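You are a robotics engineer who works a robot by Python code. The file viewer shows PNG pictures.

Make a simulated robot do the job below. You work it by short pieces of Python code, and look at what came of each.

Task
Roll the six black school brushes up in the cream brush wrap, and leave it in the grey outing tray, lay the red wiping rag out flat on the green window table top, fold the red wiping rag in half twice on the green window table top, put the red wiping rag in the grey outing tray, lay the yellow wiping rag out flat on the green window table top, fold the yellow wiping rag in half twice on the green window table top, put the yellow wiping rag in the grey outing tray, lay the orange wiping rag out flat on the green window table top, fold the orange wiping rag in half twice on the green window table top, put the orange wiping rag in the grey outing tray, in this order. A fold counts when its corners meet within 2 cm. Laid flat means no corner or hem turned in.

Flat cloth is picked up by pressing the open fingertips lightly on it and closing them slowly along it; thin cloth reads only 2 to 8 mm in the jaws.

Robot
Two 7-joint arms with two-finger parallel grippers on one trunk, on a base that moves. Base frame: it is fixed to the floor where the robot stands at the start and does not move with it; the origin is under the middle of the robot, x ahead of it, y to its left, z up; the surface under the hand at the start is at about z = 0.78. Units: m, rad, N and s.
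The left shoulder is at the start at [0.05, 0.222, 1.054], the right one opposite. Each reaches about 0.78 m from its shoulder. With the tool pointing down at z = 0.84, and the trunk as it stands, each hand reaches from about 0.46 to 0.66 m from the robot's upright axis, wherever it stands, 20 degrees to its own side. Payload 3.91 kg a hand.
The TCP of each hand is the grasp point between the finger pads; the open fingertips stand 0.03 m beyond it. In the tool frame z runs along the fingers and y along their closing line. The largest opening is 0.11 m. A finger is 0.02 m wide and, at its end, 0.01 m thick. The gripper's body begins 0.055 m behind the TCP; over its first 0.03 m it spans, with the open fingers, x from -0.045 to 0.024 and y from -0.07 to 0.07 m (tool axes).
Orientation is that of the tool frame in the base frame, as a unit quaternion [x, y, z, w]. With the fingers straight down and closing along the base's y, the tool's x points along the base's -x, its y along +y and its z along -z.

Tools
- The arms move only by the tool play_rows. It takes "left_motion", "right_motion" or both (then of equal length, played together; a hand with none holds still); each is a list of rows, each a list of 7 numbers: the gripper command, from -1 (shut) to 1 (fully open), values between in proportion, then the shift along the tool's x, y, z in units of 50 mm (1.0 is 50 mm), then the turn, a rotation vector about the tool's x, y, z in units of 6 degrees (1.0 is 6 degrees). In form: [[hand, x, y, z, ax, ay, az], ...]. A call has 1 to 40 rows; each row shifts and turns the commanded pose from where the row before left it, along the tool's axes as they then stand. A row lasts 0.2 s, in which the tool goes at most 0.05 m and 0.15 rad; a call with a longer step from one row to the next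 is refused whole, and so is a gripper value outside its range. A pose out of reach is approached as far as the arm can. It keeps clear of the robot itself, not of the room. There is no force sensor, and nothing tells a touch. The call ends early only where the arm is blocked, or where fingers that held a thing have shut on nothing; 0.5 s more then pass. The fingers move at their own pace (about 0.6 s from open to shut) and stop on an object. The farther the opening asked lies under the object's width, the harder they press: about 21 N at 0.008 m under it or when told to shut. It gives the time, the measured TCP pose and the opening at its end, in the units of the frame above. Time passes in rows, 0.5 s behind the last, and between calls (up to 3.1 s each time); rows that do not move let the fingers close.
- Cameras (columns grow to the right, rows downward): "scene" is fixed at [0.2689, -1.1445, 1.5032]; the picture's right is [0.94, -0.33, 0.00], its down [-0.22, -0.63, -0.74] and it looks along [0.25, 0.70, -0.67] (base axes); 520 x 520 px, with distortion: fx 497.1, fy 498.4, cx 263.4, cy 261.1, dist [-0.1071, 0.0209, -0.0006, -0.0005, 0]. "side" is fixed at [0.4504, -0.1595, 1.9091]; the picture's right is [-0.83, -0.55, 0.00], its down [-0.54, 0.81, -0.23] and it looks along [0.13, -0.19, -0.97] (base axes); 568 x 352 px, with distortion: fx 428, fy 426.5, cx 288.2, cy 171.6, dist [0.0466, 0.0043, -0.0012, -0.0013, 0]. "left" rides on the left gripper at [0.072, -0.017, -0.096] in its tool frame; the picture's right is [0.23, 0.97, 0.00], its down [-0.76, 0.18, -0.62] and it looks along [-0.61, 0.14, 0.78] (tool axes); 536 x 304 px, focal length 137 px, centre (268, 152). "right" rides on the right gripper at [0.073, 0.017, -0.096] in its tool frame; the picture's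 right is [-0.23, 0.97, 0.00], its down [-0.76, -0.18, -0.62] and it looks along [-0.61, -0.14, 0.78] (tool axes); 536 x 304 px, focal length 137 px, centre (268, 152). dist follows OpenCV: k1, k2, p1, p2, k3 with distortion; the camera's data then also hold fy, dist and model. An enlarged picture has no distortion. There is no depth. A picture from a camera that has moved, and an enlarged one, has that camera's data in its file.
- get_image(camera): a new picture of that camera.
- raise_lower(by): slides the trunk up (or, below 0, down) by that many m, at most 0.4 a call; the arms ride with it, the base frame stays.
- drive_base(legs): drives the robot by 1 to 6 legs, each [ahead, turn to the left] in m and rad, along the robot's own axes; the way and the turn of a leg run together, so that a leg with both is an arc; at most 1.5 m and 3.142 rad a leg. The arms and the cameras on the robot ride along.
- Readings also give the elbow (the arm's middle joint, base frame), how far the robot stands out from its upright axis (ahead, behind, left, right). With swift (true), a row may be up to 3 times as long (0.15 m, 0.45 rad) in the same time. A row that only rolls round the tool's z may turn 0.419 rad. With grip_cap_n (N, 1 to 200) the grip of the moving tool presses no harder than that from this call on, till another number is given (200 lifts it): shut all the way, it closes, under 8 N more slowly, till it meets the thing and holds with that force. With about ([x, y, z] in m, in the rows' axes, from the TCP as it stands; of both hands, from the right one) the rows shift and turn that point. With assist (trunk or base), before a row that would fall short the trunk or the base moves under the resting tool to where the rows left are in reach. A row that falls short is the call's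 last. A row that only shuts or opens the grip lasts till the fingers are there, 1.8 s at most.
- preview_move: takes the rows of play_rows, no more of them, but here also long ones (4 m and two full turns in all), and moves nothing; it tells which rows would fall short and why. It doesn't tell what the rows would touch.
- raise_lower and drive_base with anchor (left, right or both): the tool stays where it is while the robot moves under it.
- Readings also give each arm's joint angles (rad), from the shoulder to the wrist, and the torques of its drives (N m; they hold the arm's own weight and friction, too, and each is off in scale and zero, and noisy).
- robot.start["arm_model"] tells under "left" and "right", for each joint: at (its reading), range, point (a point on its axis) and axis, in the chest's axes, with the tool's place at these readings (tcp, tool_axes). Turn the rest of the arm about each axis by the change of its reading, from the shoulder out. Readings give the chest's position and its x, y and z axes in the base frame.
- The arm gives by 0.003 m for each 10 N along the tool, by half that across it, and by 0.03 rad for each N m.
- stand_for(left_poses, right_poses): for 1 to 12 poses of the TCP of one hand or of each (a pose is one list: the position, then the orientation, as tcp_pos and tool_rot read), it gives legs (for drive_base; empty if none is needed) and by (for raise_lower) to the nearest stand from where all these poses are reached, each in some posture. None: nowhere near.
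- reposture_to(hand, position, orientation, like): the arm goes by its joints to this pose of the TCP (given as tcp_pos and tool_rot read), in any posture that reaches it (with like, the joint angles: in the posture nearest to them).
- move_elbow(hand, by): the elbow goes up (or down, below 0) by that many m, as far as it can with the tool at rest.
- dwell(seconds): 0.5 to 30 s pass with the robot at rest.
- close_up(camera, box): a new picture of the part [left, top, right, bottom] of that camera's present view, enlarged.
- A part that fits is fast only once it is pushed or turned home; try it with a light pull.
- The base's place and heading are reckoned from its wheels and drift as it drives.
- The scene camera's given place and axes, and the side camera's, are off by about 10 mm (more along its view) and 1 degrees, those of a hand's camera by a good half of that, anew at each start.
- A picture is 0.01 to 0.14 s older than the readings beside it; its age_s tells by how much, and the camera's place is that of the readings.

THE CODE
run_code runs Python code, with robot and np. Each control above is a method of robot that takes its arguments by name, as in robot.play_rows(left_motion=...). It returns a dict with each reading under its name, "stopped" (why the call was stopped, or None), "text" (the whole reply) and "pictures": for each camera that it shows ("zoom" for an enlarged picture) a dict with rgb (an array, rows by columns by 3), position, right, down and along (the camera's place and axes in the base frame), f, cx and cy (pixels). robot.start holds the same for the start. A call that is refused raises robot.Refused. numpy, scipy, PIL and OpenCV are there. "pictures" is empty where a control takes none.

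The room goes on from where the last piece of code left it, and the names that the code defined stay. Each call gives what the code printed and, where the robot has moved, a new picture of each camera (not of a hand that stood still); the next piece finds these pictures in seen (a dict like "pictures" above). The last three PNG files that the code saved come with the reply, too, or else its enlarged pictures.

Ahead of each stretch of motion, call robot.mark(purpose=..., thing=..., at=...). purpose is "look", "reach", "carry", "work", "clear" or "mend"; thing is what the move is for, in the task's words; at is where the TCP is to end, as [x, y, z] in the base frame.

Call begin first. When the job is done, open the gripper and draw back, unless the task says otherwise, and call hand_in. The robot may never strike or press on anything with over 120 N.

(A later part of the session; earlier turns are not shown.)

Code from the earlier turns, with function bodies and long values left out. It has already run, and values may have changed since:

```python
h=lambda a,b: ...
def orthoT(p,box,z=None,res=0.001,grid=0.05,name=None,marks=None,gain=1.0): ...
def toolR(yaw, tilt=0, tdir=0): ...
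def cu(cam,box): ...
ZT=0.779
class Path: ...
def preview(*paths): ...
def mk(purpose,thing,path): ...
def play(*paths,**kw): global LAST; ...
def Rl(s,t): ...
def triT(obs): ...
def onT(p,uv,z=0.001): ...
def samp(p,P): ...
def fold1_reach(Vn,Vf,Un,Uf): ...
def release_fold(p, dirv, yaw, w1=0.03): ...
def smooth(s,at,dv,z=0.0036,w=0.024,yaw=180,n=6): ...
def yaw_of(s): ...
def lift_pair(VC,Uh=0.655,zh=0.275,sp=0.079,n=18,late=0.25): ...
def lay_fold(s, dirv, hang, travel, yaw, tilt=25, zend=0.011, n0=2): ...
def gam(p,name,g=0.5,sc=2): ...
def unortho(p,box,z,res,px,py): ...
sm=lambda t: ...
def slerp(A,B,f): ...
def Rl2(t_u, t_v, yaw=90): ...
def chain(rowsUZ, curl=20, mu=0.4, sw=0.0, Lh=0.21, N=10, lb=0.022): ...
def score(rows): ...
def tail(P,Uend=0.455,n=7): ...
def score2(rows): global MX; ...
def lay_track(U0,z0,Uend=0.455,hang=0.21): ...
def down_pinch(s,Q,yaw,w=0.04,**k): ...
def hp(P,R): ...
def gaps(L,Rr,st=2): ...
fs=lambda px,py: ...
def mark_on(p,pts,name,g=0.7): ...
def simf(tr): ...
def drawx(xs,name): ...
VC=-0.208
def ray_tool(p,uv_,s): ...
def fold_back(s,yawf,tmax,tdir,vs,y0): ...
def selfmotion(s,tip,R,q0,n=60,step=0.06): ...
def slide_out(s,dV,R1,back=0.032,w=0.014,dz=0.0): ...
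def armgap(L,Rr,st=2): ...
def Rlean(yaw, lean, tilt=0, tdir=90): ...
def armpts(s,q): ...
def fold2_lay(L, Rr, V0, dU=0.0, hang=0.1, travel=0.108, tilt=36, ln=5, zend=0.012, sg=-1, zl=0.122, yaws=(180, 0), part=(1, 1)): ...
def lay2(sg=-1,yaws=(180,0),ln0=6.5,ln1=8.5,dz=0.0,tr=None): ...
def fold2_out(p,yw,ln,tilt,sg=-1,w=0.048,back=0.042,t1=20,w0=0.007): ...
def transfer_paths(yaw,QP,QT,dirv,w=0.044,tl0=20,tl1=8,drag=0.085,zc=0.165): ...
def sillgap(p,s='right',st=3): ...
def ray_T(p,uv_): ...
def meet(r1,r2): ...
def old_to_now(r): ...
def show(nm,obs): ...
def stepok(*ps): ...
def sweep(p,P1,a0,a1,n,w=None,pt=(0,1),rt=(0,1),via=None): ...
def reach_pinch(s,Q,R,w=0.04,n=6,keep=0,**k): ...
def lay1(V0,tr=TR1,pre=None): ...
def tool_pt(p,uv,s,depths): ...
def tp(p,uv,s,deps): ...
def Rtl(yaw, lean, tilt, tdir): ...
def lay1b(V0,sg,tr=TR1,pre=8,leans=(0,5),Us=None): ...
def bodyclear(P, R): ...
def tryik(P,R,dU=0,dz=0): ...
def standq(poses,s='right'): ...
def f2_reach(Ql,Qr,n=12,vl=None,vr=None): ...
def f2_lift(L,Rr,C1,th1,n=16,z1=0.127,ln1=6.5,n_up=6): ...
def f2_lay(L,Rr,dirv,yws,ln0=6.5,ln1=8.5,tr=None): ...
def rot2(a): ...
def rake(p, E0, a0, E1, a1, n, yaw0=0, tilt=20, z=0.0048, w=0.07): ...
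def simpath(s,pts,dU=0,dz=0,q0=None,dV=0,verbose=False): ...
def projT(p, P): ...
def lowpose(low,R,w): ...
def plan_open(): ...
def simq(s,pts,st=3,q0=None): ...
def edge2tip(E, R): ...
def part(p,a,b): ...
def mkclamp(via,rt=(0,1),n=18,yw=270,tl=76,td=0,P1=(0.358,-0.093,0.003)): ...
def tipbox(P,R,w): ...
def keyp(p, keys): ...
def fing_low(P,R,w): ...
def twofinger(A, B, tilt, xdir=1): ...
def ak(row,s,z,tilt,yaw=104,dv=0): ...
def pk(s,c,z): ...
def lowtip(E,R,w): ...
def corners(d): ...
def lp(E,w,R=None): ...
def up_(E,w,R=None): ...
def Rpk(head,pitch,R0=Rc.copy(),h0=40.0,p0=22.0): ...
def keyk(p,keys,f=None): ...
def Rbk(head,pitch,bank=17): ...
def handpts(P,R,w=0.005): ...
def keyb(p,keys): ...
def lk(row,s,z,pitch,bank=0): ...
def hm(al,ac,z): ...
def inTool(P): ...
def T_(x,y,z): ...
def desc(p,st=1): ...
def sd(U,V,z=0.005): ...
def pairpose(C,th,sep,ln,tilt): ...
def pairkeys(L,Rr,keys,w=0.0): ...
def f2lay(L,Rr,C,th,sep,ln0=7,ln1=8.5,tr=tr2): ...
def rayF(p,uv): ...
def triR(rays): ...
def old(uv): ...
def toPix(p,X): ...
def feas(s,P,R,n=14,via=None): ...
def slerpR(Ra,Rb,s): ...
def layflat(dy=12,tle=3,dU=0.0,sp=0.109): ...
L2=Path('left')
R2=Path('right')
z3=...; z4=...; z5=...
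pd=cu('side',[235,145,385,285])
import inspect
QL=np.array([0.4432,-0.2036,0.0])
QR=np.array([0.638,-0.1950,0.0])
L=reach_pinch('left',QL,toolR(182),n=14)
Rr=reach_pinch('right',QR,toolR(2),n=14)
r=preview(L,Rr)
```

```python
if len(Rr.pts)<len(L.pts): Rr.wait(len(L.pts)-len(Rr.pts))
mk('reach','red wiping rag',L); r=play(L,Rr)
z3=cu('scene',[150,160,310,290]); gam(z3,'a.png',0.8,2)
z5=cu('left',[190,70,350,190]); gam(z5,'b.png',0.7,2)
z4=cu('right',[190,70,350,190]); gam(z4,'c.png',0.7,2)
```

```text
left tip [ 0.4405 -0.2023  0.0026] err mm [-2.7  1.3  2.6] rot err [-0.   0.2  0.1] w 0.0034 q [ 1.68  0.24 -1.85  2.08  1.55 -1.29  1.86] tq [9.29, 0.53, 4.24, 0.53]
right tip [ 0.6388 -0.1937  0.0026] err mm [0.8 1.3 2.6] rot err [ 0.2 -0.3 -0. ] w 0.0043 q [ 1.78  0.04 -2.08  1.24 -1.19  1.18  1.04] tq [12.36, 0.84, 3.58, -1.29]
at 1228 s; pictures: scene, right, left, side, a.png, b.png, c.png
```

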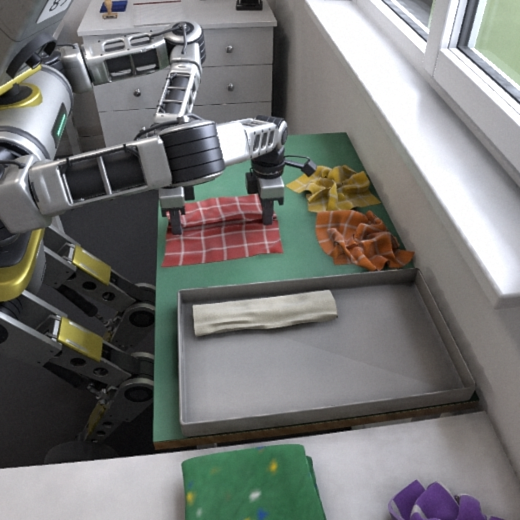

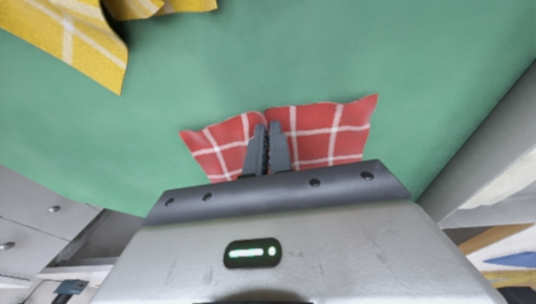

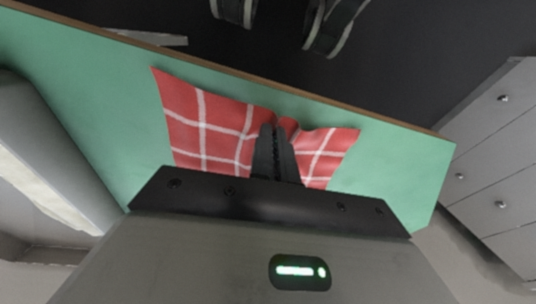

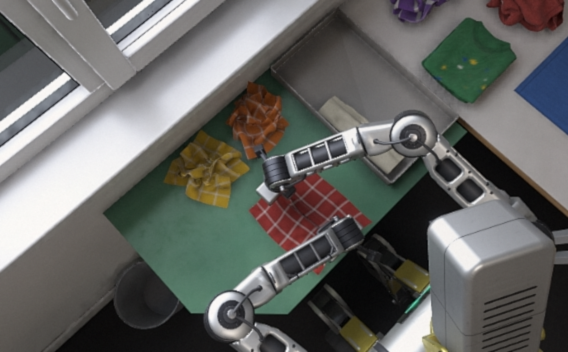

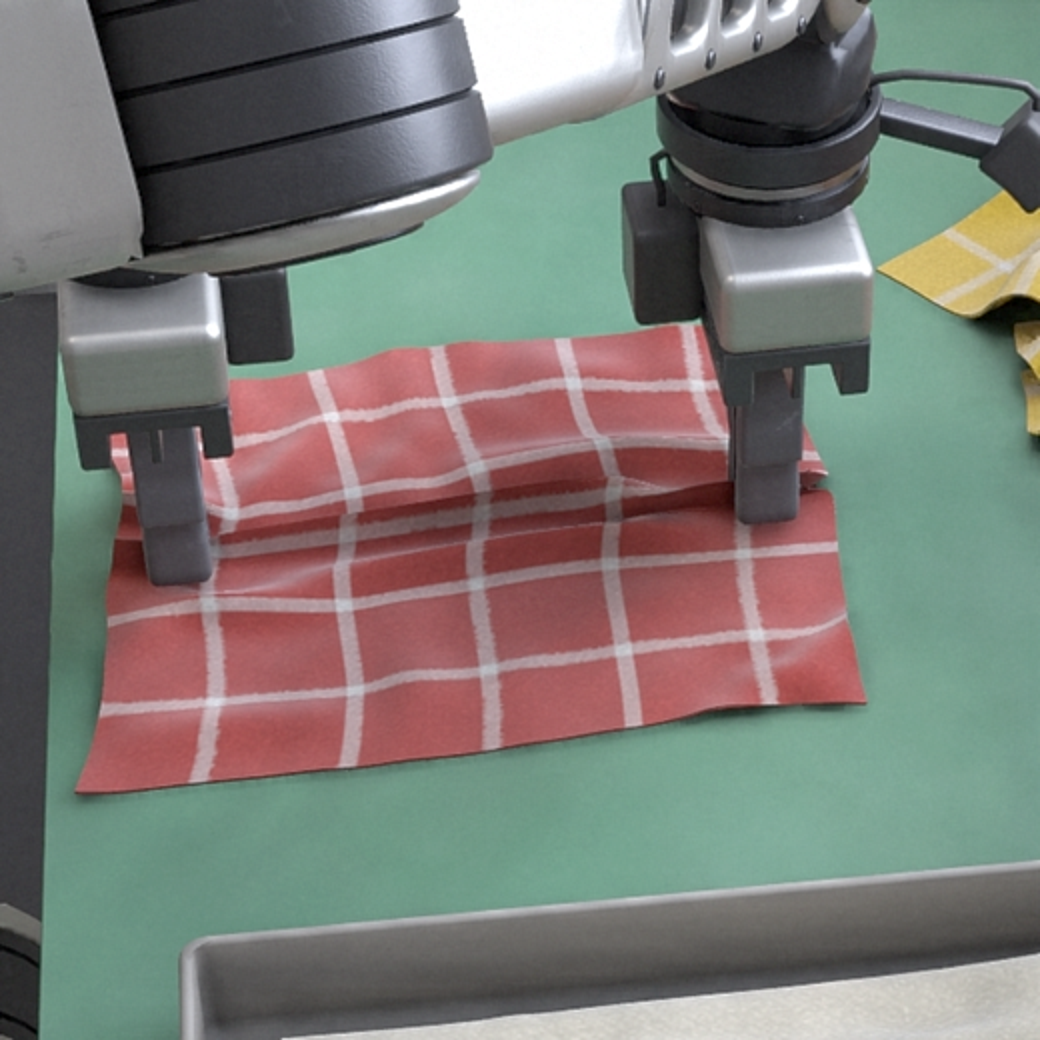

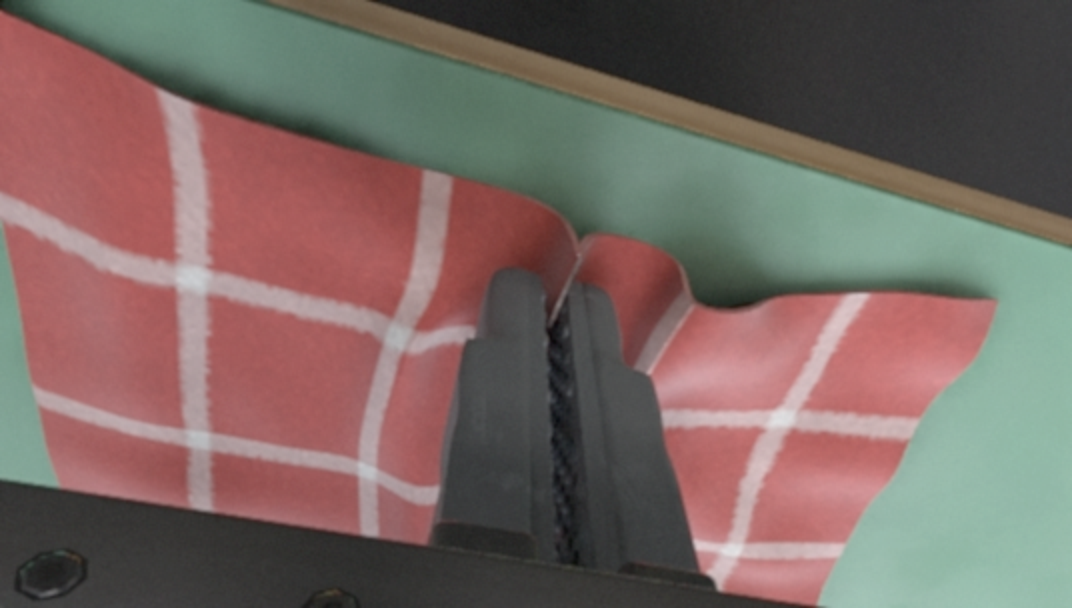

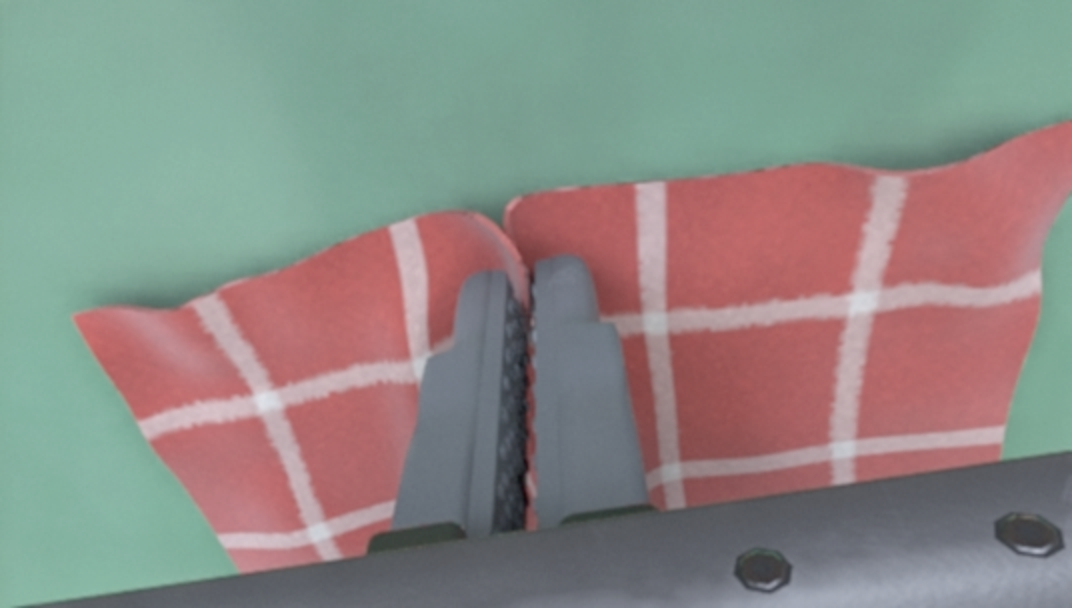

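```python
L=Path('left').to(np.array([0.4415,-0.30,0.147]),toolR(180),0.0,n=14,via=[np.array([0.4425,-0.205,0.10])])
Rr=Path('right').to(np.array([0.6385,-0.30,0.147]),Rlean(0,4),0.0,n=14,via=[np.array([0.638,-0.20,0.10])])
desc(L,2); print(stepok(L,Rr)); armgap(L,Rr,3); r=preview(L,Rr); print(r['text'][:300])
```

```text
0 [ 0.443 -0.204  0.   ] tilt 0 tdir 90 x [-1.   -0.03 -0.  ] w 0.0
2 [ 0.443 -0.205  0.017] tilt 0 tdir 91 x [-1.   -0.03 -0.  ] w 0.0
4 [ 0.443 -0.209  0.043] tilt 0 tdir 93 x [-1.   -0.02 -0.  ] w 0.0
6 [ 0.443 -0.22   0.073] tilt 0 tdir 96 x [-1.   -0.02 -0.  ] w 0.0
8 [ 0.442 -0.24   0.102] tilt 0 tdir 99 x [-1.   -0.01 -0.  ] w 0.0
10 [ 0.442 -0.263  0.124] tilt 0 tdir 103 x [-1.   -0.01 -0.  ] w 0.0
12 [ 0.442 -0.285  0.139] tilt 0 tdir 110 x [-1. -0. -0.] w 0.0
14 [ 0.442 -0.3    0.147] tilt 0 tdir 121 x [-1.  0. -0.] w 0.0
max step 0.006 0.018
True
(0, 81, (0.23)) (3, 82, (0.25)) (6, 83, (0.29)) (9, 81, (0.33)) (12, 78, (0.35)) (14, 75, (0.36))
[ 1.91 -0.04 -1.55  1.73  1.91 -1.52  1.76] [ 2.04  0.35 -1.99  1.36 -1.03  1.48  0.88]
14 rows: every row is in reach
every row is in reach
at 1228 s; pictures: scene, side
```

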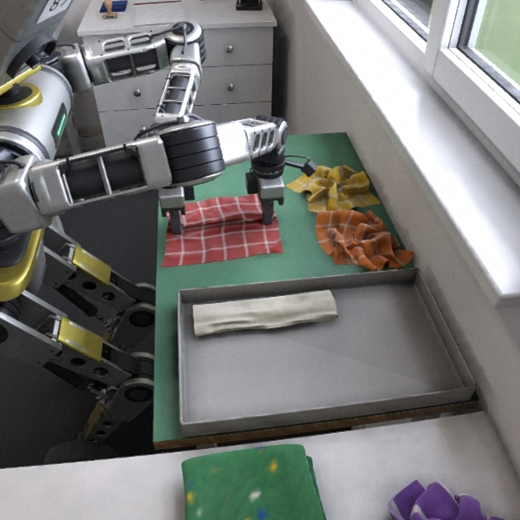

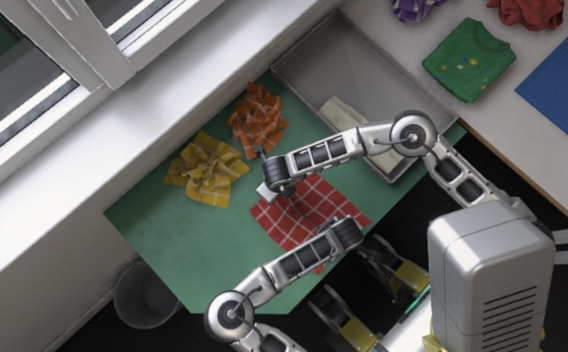

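```python
L=Path('left'); Rr=Path('right')
ks=[(0.0,0.008),(0.0,0.022),(0.0,0.04),(0.0,0.06),(0.0,0.08),(0.0,0.099),(0.02,0.116),(0.08,0.13),(0.18,0.14),(0.33,0.146),(0.51,0.148),(0.69,0.148),(0.85,0.147),(0.96,0.146),(1.0,0.145)]
for i,(f,z) in enumerate(ks):
    g=(i+1)/len(ks)
    L.add(np.array([0.4432-0.002*g,-0.2036+(-0.30+0.2036)*f,z]),toolR(182-2*g),0.0)
    Rr.add(np.array([0.638,-0.195+(-0.30+0.195)*f,z]),Rlean(2-2*g,3*g),0.0)
print(stepok(L,Rr)); r=preview(L,Rr)
if 'short' not in r['text']:
    mk('work','red wiping rag',L); r=play(L,Rr)
    z3=cu('scene',[140,130,310,290]); gam(z3,'a.png',0.8,2)
    z5=cu('left',[190,30,350,170]); gam(z5,'b.png',0.7,2)
    z4=cu('right',[190,30,350,170]); gam(z4,'c.png',0.7,2)
```

```text
max step 0.004 0.02
True
15 rows: every row is in reach
left tip [ 0.4392 -0.2991  0.146 ] err mm [-2.   0.9  1. ] rot err [ 0.2  0.3 -0.2] w 0.0025 q [ 1.93 -0.04 -1.55  1.73  1.93 -1.52  1.76] tq [9.23, 1.87, 5.24, -1.85]
right tip [ 0.6383 -0.3001  0.1438] err mm [ 0.3 -0.1 -1.2] rot err [ 0.1 -0.3  0.3] w 0.0025 q [ 2.05  0.36 -1.99  1.39 -1.05  1.46  0.89] tq [13.67, 0.64, 5.6, -2.51]
at 1233 s; pictures: scene, right, left, side, a.png, b.png, c.png
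```

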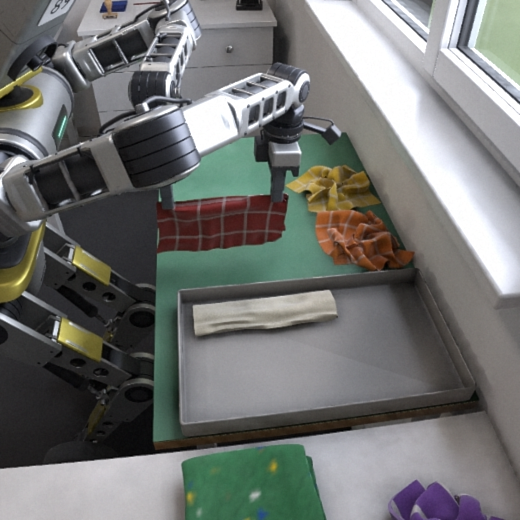

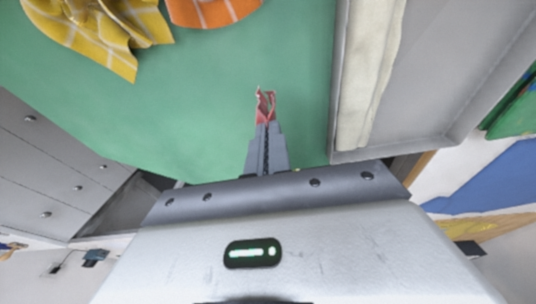

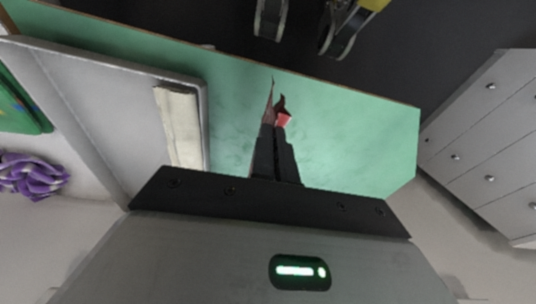

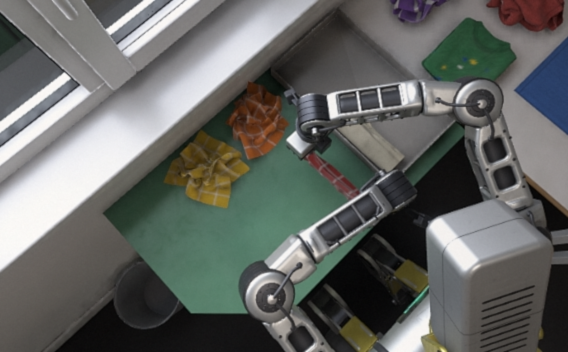

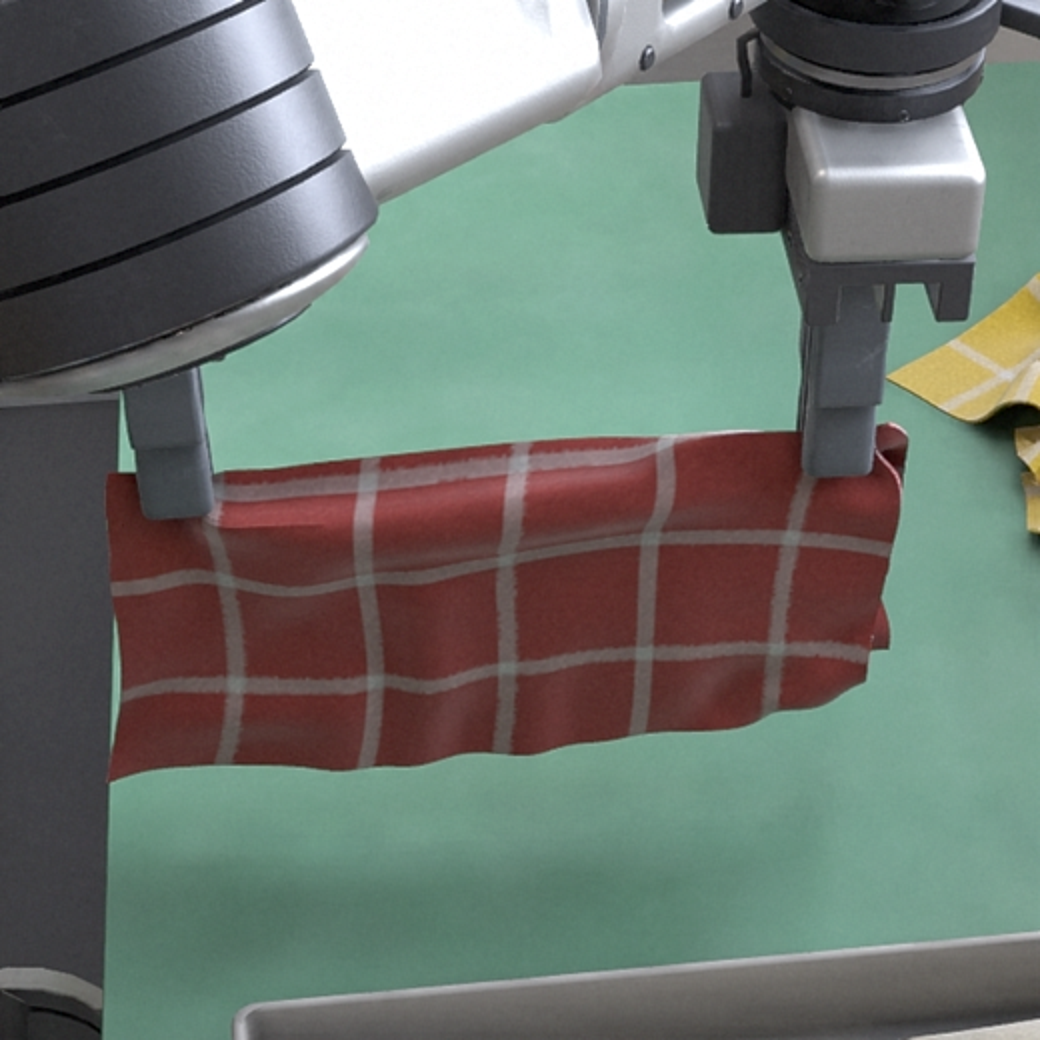

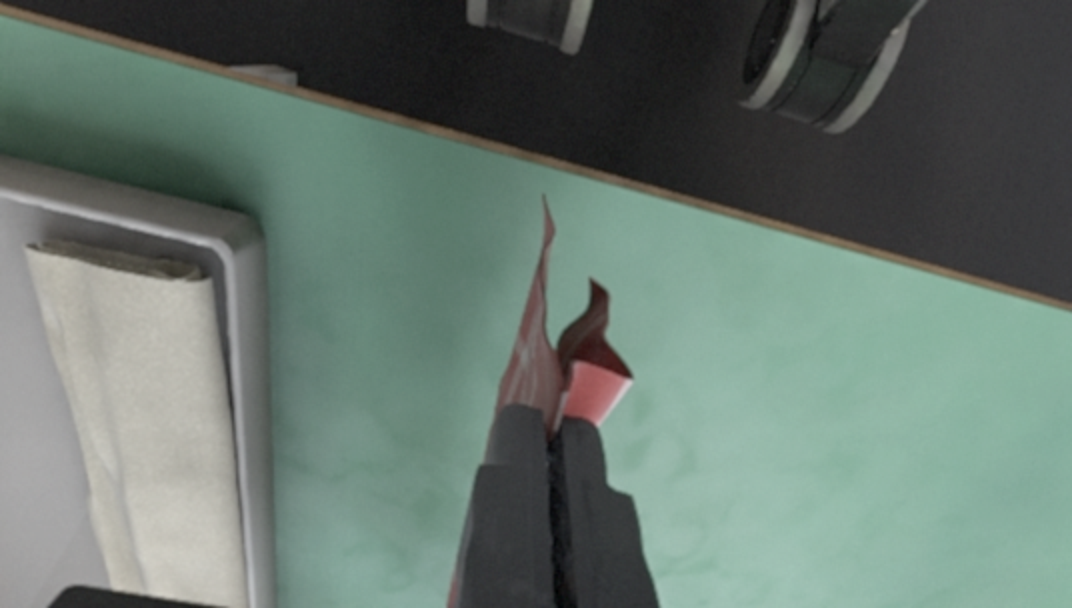

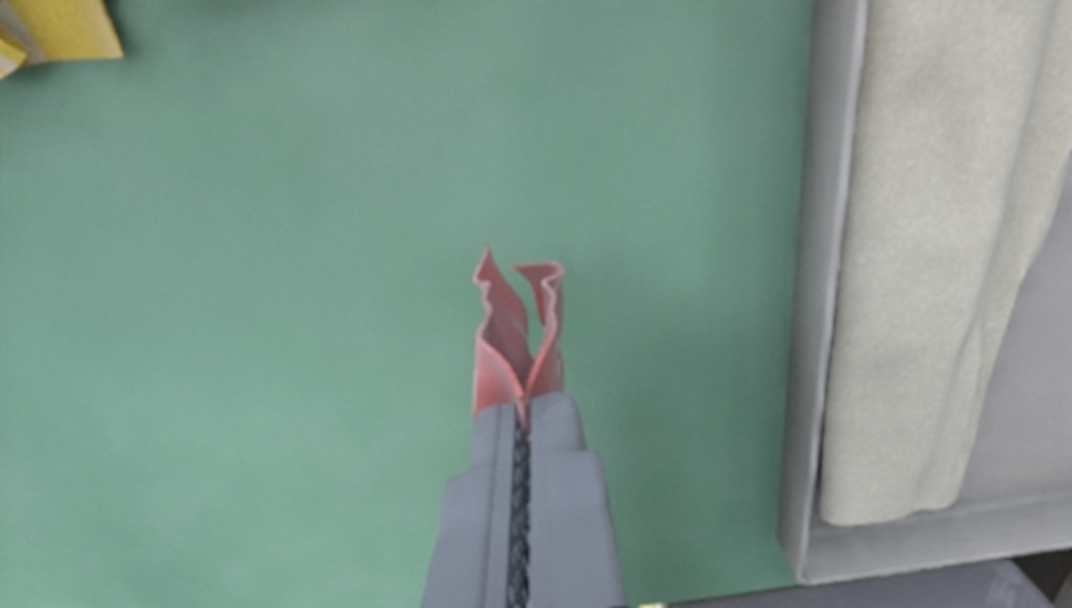

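```python
z5=cu('left',[255,65,305,135]); gam(z5,'a.png',0.55,2)
z4=cu('right',[245,75,290,130]); gam(z4,'b.png',0.7,2)
pd=cu('side',[285,130,385,215]); gam(pd,'c.png',0.6,2)
```

```text
at 1233 s; pictures: a.png, b.png, c.png
```

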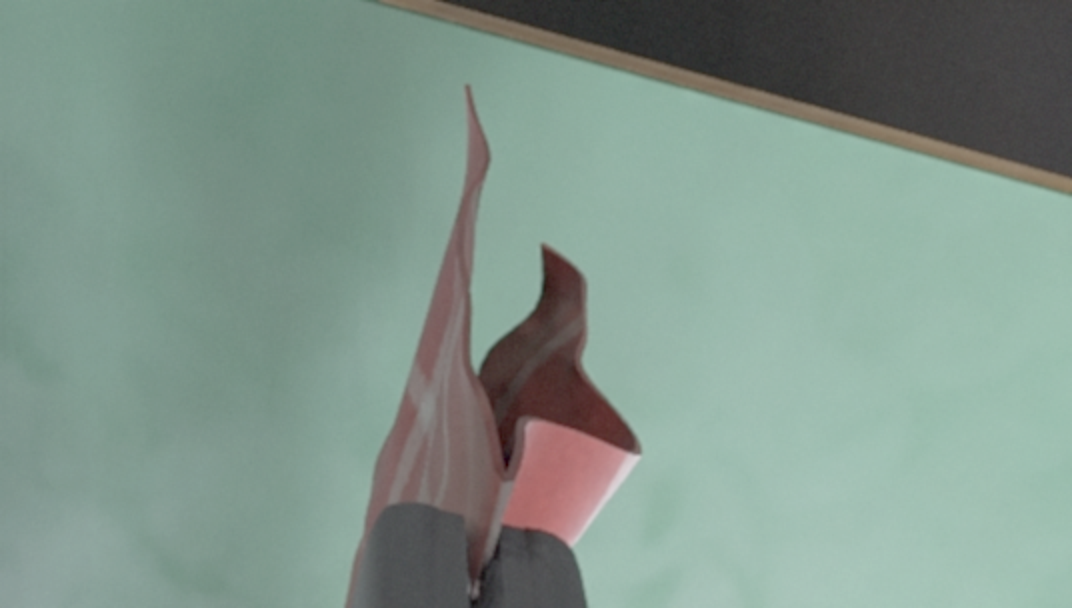

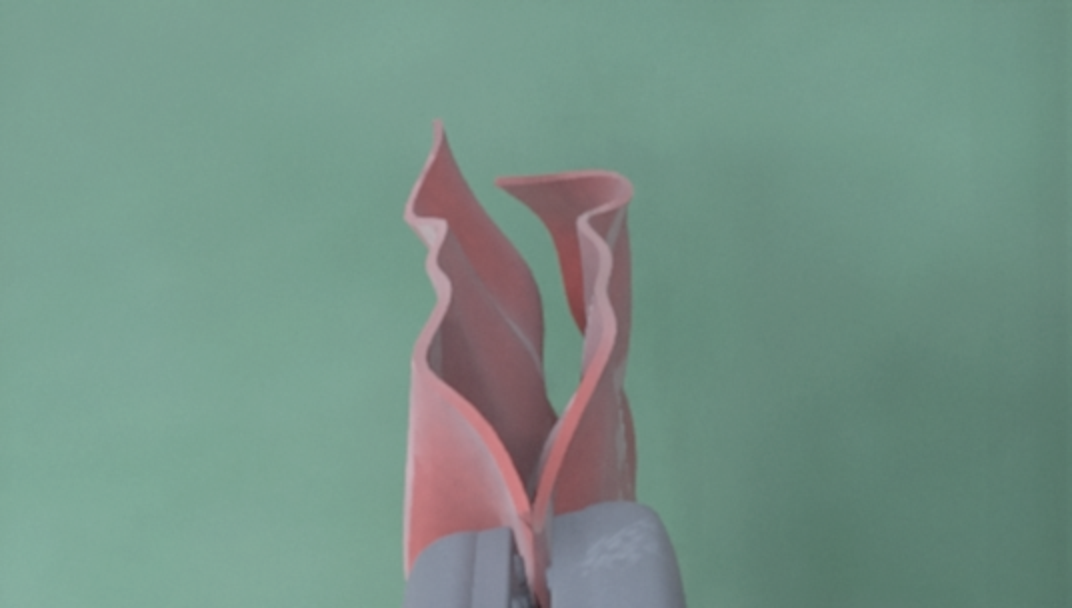

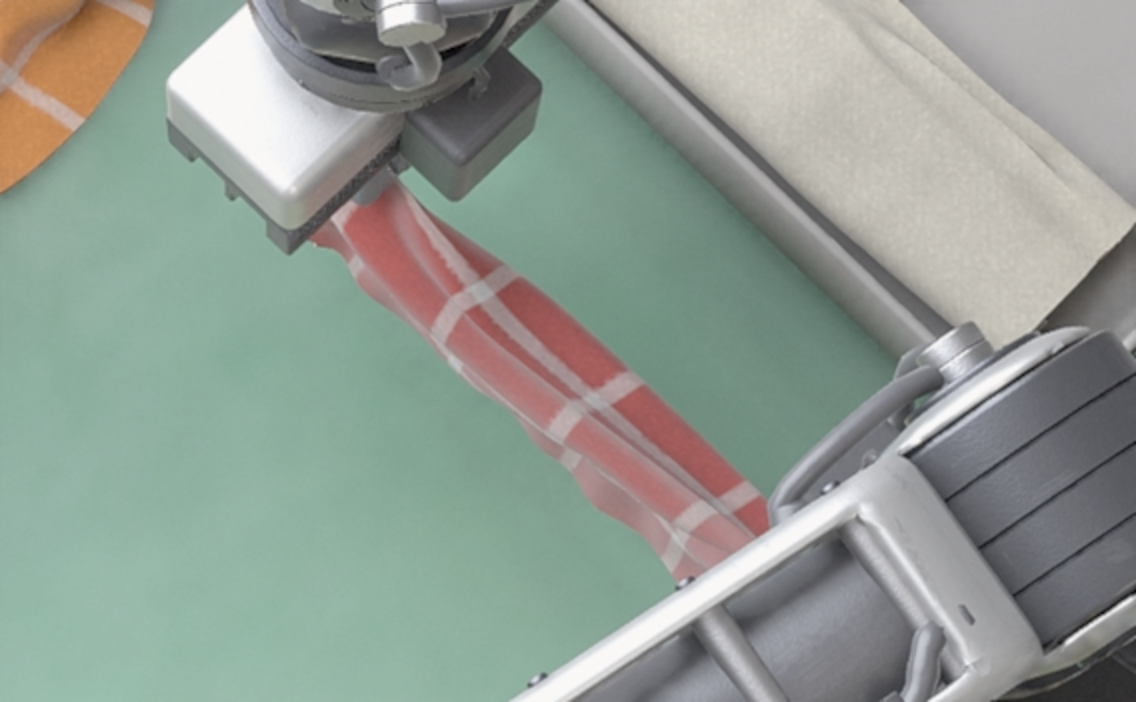

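```python
for V0 in (-0.085,-0.11):
    L,Rr=lay1b(V0,-1,pre=12)
    print(stepok(L,Rr)); armgap(L,Rr,4); r=preview(L,Rr); print(r['text'][:300])
desc(L,1); desc(Rr,6)
# fold-2 end pose with a quarter turn
for th in (45,65,85):
    for tilt in (0,31):
        a,b=pairpose(np.array([0.44,-0.25,0.013 if tilt else 0.124]),th,0.09,8.5,tilt)
        print(th,tilt,np.round(a[0],3),np.round(b[0],3))
```

```text
max step 0.052 0.023
True
(0, 75, (0.36)) (4, 80, (0.37)) (8, 77, (0.36)) (12, 69, (0.35)) (16, 75, (0.33)) (20, 75, (0.28)) (24, 66, (0.22)) (26, 64, (0.22))
[ 1.71 -0.18 -1.87  1.67  1.78 -1.66  1.8 ] [ 1.75  0.48 -2.02  1.6  -1.23  0.79  0.97]
26 rows: every row is in reach
every row is in reach
max step 0.052 0.021
True
(0, 75, (0.36)) (4, 80, (0.37)) (8, 77, (0.36)) (12, 72, (0.36)) (16, 75, (0.33)) (20, 73, (0.28)) (24, 62, (0.22)) (26, 60, (0.22))
[ 1.71 -0.26 -1.88  1.57  1.8  -1.66  1.77] [ 1.75  0.55 -2.02  1.63 -1.22  0.8   0.92]
26 rows: every row is in reach
every row is in reach
0 [ 0.441 -0.3    0.145] tilt 0 tdir 0 x [-1.  0.  0.] w 0.0
1 [ 0.441 -0.291  0.145] tilt 0 tdir 0 x [-1.  0.  0.] w 0.0
2 [ 0.441 -0.279  0.144] tilt 0 tdir 0 x [-1.  0.  0.] w 0.0
3 [ 0.441 -0.263  0.143] tilt 0 tdir 0 x [-1.  0.  0.] w 0.0
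4 [ 0.441 -0.245  0.143] tilt 0 tdir 0 x [-1.  0.  0.] w 0.0
5 [ 0.441 -0.226  0.142] tilt 0 tdir 0 x [-1.  0.  0.] w 0.0
6 [ 0.441 -0.205  0.141] tilt 0 tdir 0 x [-1.  0.  0.] w 0.0
7 [ 0.441 -0.184  0.14 ] tilt 0 tdir 0 x [-1.  0.  0.] w 0.0
8 [ 0.441 -0.165  0.139] tilt 0 tdir 0 x [-1.  0.  0.] w 0.0
9 [ 0.441 -0.147  0.139] tilt 0 tdir 0 x [-1.  0.  0.] w 0.0
10 [ 0.441 -0.131  0.138] tilt 0 tdir 0 x [-1.  0.  0.] w 0.0
11 [ 0.441 -0.119  0.137] tilt 0 tdir 0 x [-1.  0.  0.] w 0.0
12 [ 0.441 -0.11   0.137] tilt 0 tdir 0 x [-1.  0.  0.] w 0.0
13 [ 0.441 -0.11   0.127] tilt 0 tdir 0 x [-1.  0.  0.] w 0
14 [ 0.441 -0.116  0.117] tilt 0 tdir 0 x [-1.  0.  0.] w 0
15 [ 0.441 -0.13   0.109] tilt 0 tdir 0 x [-1.  0.  0.] w 0
16 [ 0.441 -0.146  0.102] tilt 2 tdir 90 x [-1.  0.  0.] w 0
17 [ 0.441 -0.162  0.094] tilt 5 tdir 90 x [-1.  0.  0.] w 0
18 [ 0.441 -0.176  0.085] tilt 8 tdir 90 x [-1.  0.  0.] w 0
19 [ 0.441 -0.189  0.075] tilt 11 tdir 90 x [-1.  0.  0.] w 0
20 [ 0.441 -0.201  0.065] tilt 14 tdir 90 x [-1.  0.  0.] w 0
21 [ 0.441 -0.213  0.054] tilt 17 tdir 90 x [-1.  0.  0.] w 0
22 [ 0.441 -0.224  0.043] tilt 20 tdir 90 x [-1.  0.  0.] w 0
23 [ 0.441 -0.235  0.031] tilt 22 tdir 90 x [-1.  0.  0.] w 0
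24 [ 0.441 -0.245  0.02 ] tilt 24 tdir 90 x [-1.  0.  0.] w 0
25 [ 0.441 -0.252  0.013] tilt 25 tdir 90 x [-1.  0.  0.] w 0
26 [ 0.441 -0.255  0.011] tilt 25 tdir 90 x [-1.  0.  0.] w 0
0 [ 0.638 -0.3    0.145] tilt 3 tdir 180 x [ 1.    0.   -0.05] w 0.0
6 [ 0.638 -0.205  0.141] tilt 1 tdir 0 x [ 1.   -0.    0.02] w 0.0
12 [ 0.638 -0.11   0.137] tilt 5 tdir 0 x [1.   0.   0.09] w 0.0
18 [ 0.638 -0.176  0.085] tilt 9 tdir 58 x [ 1.   -0.01  0.09] w 0
24 [ 0.638 -0.245  0.02 ] tilt 24 tdir 78 x [ 1.   -0.04  0.08] w 0
26 [ 0.638 -0.255  0.011] tilt 25 tdir 78 x [ 1.   -0.04  0.08] w 0
45 0 [ 0.408 -0.218  0.124] [ 0.472 -0.282  0.124]
45 31 [ 0.408 -0.218  0.013] [ 0.472 -0.282  0.013]
65 0 [ 0.399 -0.231  0.124] [ 0.481 -0.269  0.124]
65 31 [ 0.399 -0.231  0.013] [ 0.481 -0.269  0.013]
85 0 [ 0.395 -0.246  0.124] [ 0.485 -0.254  0.124]
85 31 [ 0.395 -0.246  0.013] [ 0.485 -0.254  0.013]
at 1233 s; pictures: scene, side
```

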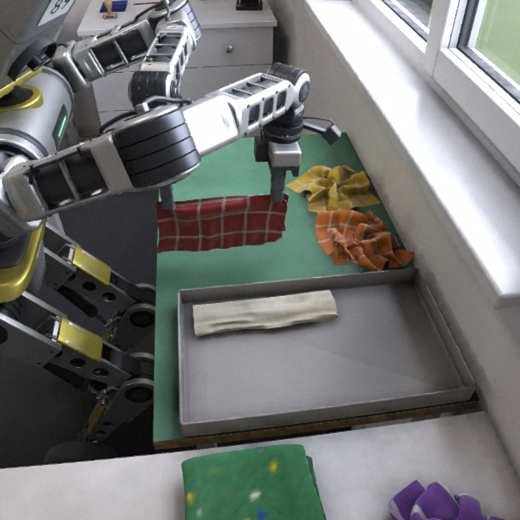

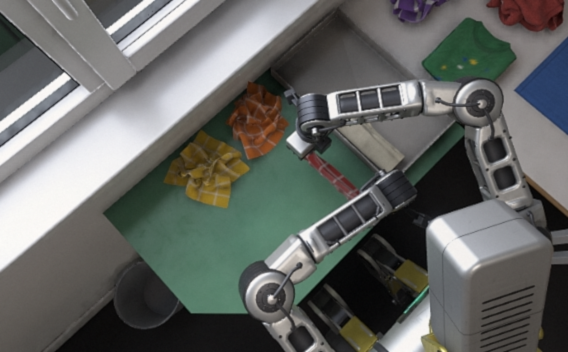

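```python
def hyp(seq,n=6):
    L=Path('left'); Rr=Path('right')
    for C,th,sep,ln,tl in seq:
        a,b=pairpose(np.array(C),th,sep,ln,tl)
        L.to(a[0],a[1],0.0,n=n); Rr.to(b[0],b[1],0.0,n=n)
    return L,Rr
for th in (45,65,85):
    d=np.array([np.cos(np.radians(th)),np.sin(np.radians(th)),0])
    C0=np.array([0.46,-0.27,0.124])
    L,Rr=hyp([((0.54,-0.2,0.02),0,0.2,5.5,0),((0.54,-0.2,0.14),0,0.09,7,0),(C0,th,0.09,8,10),(C0+0.136*d-[0,0,0.111],th,0.09,8.5,31)])
    print(th,simpath('left',L.pts)[0],simpath('right',Rr.pts)[0]); armgap(L,Rr,3)
```

```text
45 [] []
(0, 75, (0.36)) (3, 78, (0.21)) (6, 55, (0.18)) (9, 67, (0.15)) (12, 102, (0.12)) (15, 108, (0.12)) (18, 45, (0.2)) (21, 13, (0.23)) (24, 10, (0.22)) (27, 16, (0.22)) (30, 19, (0.18)) (33, 19, (0.11)) (34, 20, (0.1))
[ 1.44  0.74 -1.64  1.81  1.95 -1.16  0.2 ] [ 1.63 -0.25 -2.18  0.64 -0.86  1.8   1.61]
65 [] []
(0, 75, (0.36)) (3, 78, (0.21)) (6, 55, (0.18)) (9, 67, (0.15)) (12, 102, (0.12)) (15, 108, (0.12)) (18, 45, (0.2)) (21, 13, (0.23)) (24, 4, (0.23)) (27, 5, (0.22)) (30, 15, (0.22)) (33, 19, (0.18)) (36, 19, (0.11)) (37, 20, (0.1))
[ 1.51  0.95 -1.77  2.18  1.72 -0.91  0.71] [ 1.61 -0.36 -2.04  0.72 -1.08  1.84  1.49]
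85 [38, 39, 40] [40]
(0, 75, (0.36)) (3, 78, (0.21)) (6, 55, (0.18)) (9, 67, (0.15)) (12, 102, (0.12)) (15, 108, (0.12)) (18, 45, (0.2)) (21, 12, (0.23)) (24, 4, (0.23)) (27, 2, (0.25)) (30, 4, (0.22)) (33, 15, (0.21)) (36, 19, (0.18)) (39, 11, (0.11), 'X') (40, 12, (0.1), 'X')
[ 1.57  1.02 -1.91  2.47  1.23 -0.81  1.46] [ 1.49 -0.36 -1.73  0.96 -1.49  1.97  1.46]
at 1233 s; pictures: none, as the robot has not moved
```

```python
tr1=[(0.003,0.131,0),(0.011,0.123,0),(0.024,0.115,1),(0.039,0.107,3),(0.055,0.098,5),(0.070,0.088,8),(0.084,0.077,11),(0.097,0.066,14),(0.109,0.055,17),(0.120,0.043,20),(0.131,0.031,22),(0.141,0.02,24),(0.148,0.013,25),(0.152,0.011,25)]
L,Rr=lay1b(-0.105,-1,tr=tr1,pre=12)
print(stepok(L,Rr)); r=preview(L,Rr)
if 'short' not in r['text']:
    mk('work','red wiping rag',L); r=play(L,Rr)
    z3=cu('scene',[140,160,310,290]); gam(z3,'a.png',0.8,2)
    z5=cu('left',[230,70,400,190]); gam(z5,'b.png',0.7,2)
    z4=cu('right',[140,70,310,190]); gam(z4,'c.png',0.7,2)
```

```text
max step 0.052 0.021
True
26 rows: every row is in reach
left tip [ 0.4387 -0.256   0.012 ] err mm [-2.5  1.   1. ] rot err [ 0.2  0.2 -0.2] w 0.0022 q [ 1.72 -0.27 -1.88  1.57  1.82 -1.66  1.77] tq [10.19, 2.03, 5.22, -0.2]
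right tip [ 0.6379 -0.2566  0.0101] err mm [-0.1  0.4 -0.9] rot err [0.3 0.1 0. ] w 0.0025 q [ 1.75  0.56 -2.03  1.63 -1.21  0.79  0.91] tq [14.66, 0.14, 6.4, -0.04]
at 1239 s; pictures: scene, right, left, side, a.png, b.png, c.png
```

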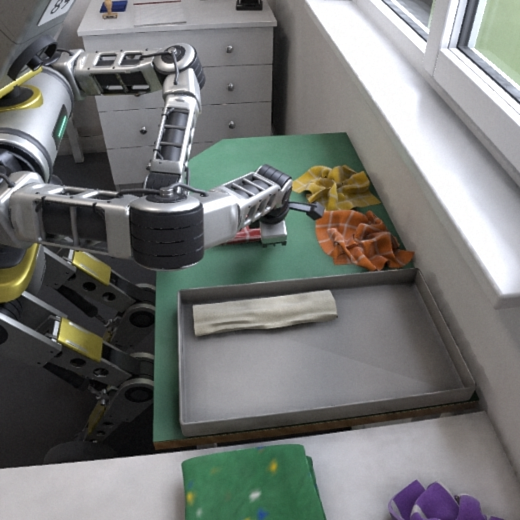

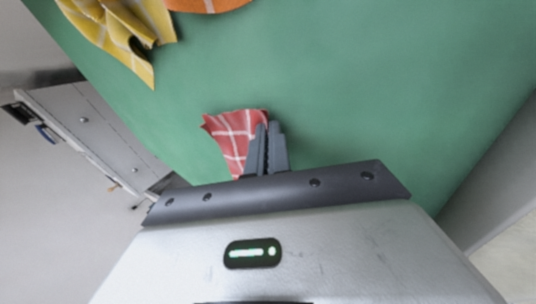

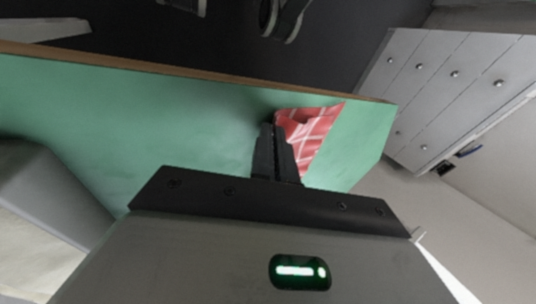

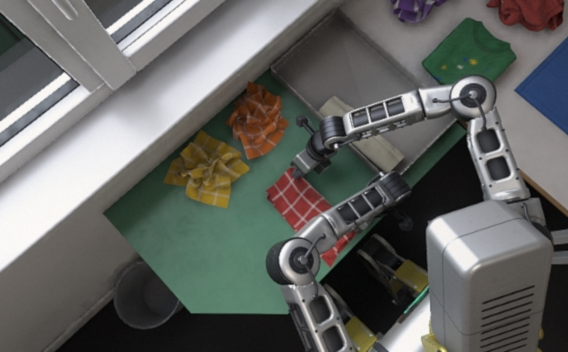

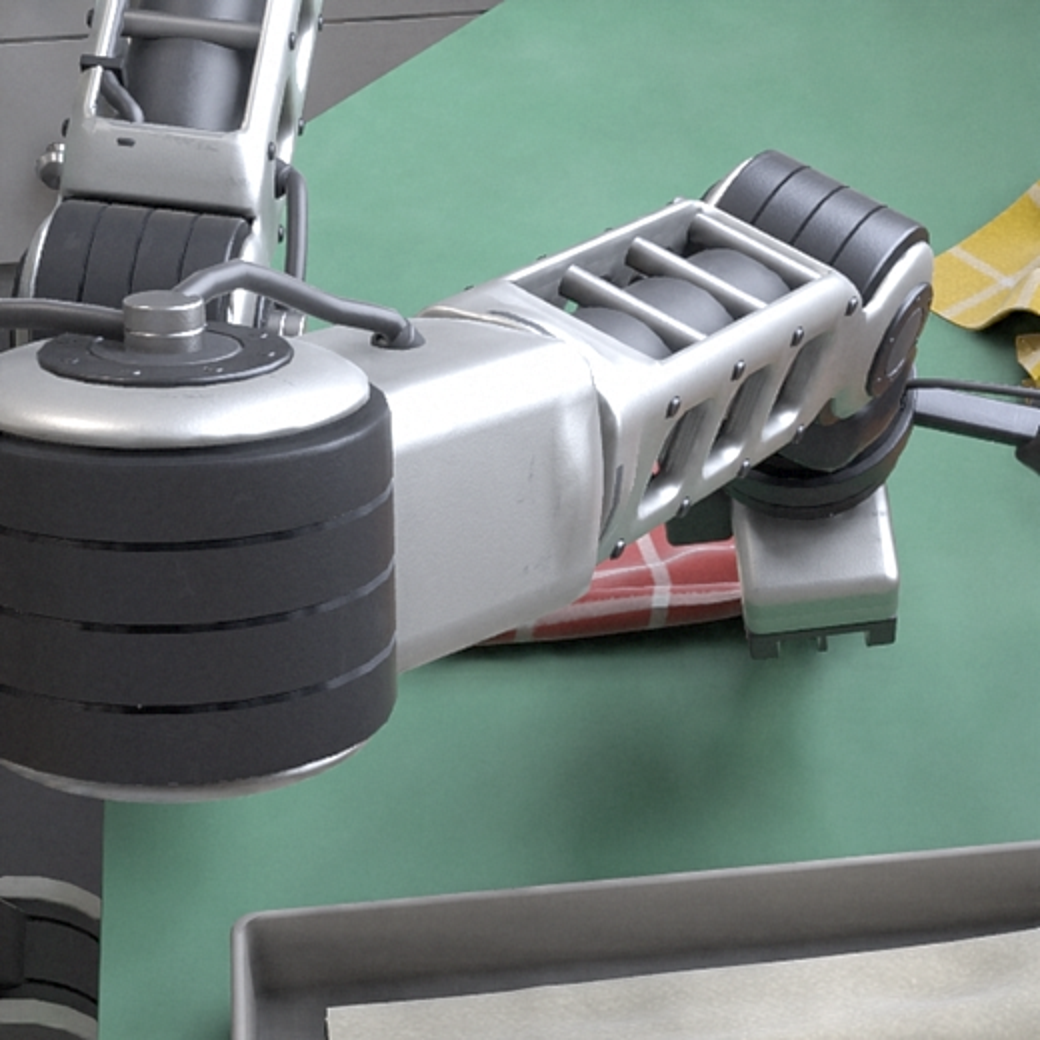

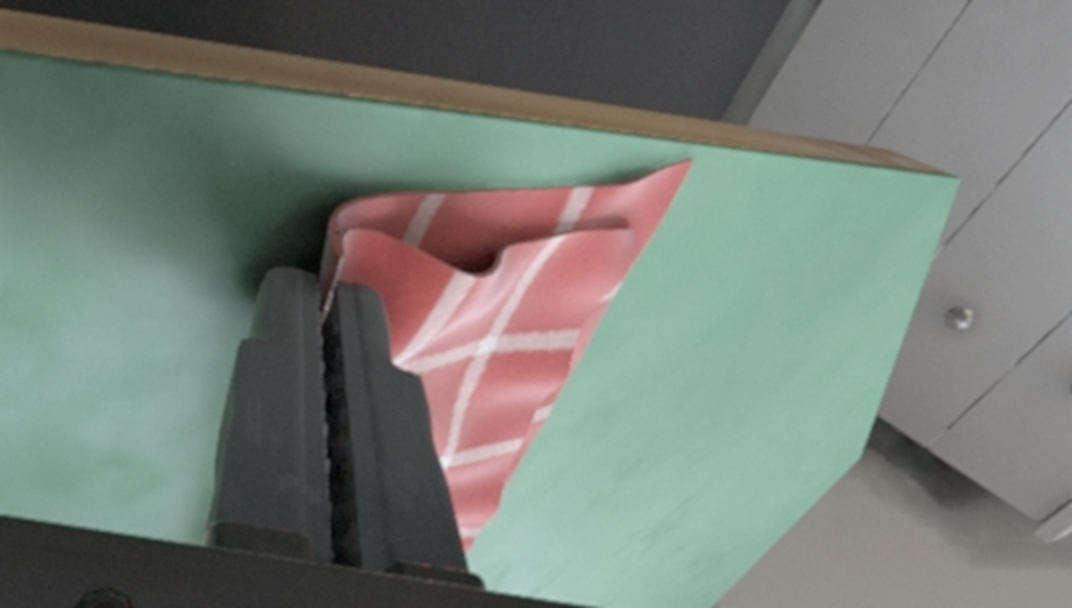

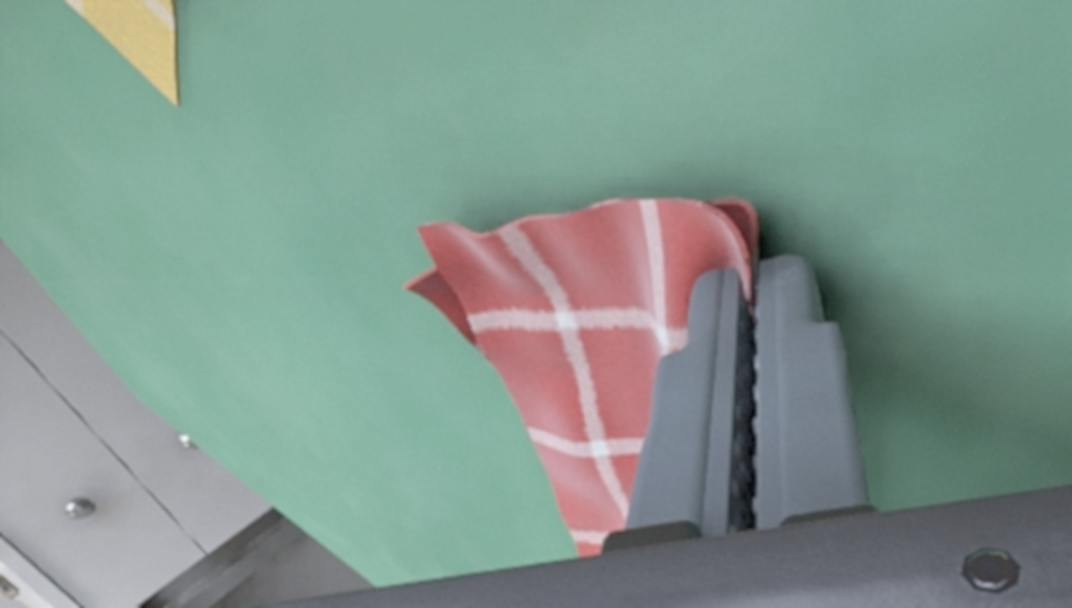

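```python
pd=cu('side',[255,155,375,275]); orthoT(pd,(0.38,0.69,-0.30,-0.10),z=ZT+0.003,res=0.00033,grid=0.02,name='a.png')
print('near bottom',onT(z5,h(691,159),0.003),'near top',onT(z5,h(633,230),0.005))
print('far top',onT(z4,h(419,228),0.006),'far bottom',onT(z4,h(404,287),0.006),onT(z4,h(404,287),0.012))
```

```text
near bottom [ 0.4004 -0.1502  0.003 ] near top [ 0.4194 -0.16    0.005 ]
far top [ 0.6582 -0.1513  0.006 ] far bottom [ 0.6404 -0.1308  0.006 ] [ 0.6433 -0.1406  0.012 ]
at 1239 s; pictures: a.png
```

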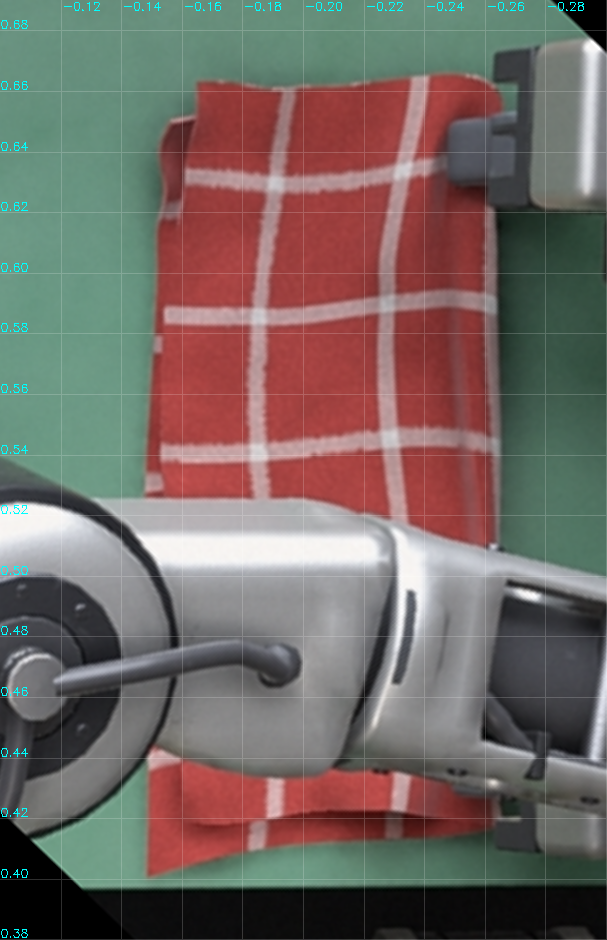

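```python
L=Path('left'); Rr=Path('right')
fold2_out(L,180,0,25,sg=-1,w=0.04); fold2_out(Rr,0,5,25,sg=-1,w=0.04)
desc(L,1); desc(Rr,3)
print(stepok(L,Rr)); r=preview(L,Rr); armgap(L,Rr,3)
import dis
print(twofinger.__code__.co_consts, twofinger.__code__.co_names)
print(twofinger(np.array([0.44,-0.16,0.003]),np.array([0.44,-0.21,0.003]),0))
```

```text
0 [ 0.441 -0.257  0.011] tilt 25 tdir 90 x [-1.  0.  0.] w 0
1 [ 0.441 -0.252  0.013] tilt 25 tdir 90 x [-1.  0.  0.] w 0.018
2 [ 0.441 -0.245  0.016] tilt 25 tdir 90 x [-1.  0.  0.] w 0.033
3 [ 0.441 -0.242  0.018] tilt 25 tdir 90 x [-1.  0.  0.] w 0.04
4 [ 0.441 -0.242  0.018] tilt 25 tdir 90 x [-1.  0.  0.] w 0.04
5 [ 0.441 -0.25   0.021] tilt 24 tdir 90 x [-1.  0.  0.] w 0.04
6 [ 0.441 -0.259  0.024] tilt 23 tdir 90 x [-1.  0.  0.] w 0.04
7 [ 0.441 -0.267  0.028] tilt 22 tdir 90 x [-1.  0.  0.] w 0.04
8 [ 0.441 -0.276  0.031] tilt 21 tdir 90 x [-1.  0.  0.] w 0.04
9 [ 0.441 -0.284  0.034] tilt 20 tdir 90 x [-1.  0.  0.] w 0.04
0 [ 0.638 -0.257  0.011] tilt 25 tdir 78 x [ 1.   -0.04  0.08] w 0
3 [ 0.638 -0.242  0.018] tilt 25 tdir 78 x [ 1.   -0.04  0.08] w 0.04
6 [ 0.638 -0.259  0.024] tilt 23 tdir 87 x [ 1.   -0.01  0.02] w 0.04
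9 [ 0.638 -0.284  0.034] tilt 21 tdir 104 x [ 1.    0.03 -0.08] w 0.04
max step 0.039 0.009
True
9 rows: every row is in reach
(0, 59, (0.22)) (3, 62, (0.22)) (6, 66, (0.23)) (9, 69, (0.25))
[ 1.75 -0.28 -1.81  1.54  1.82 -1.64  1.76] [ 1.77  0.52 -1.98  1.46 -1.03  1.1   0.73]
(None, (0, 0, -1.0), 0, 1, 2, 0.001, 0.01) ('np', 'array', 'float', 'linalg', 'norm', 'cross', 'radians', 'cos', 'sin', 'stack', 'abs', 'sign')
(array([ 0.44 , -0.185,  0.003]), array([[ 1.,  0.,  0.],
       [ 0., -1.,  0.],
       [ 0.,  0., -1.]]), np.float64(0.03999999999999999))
at 1239 s; pictures: scene, side
```

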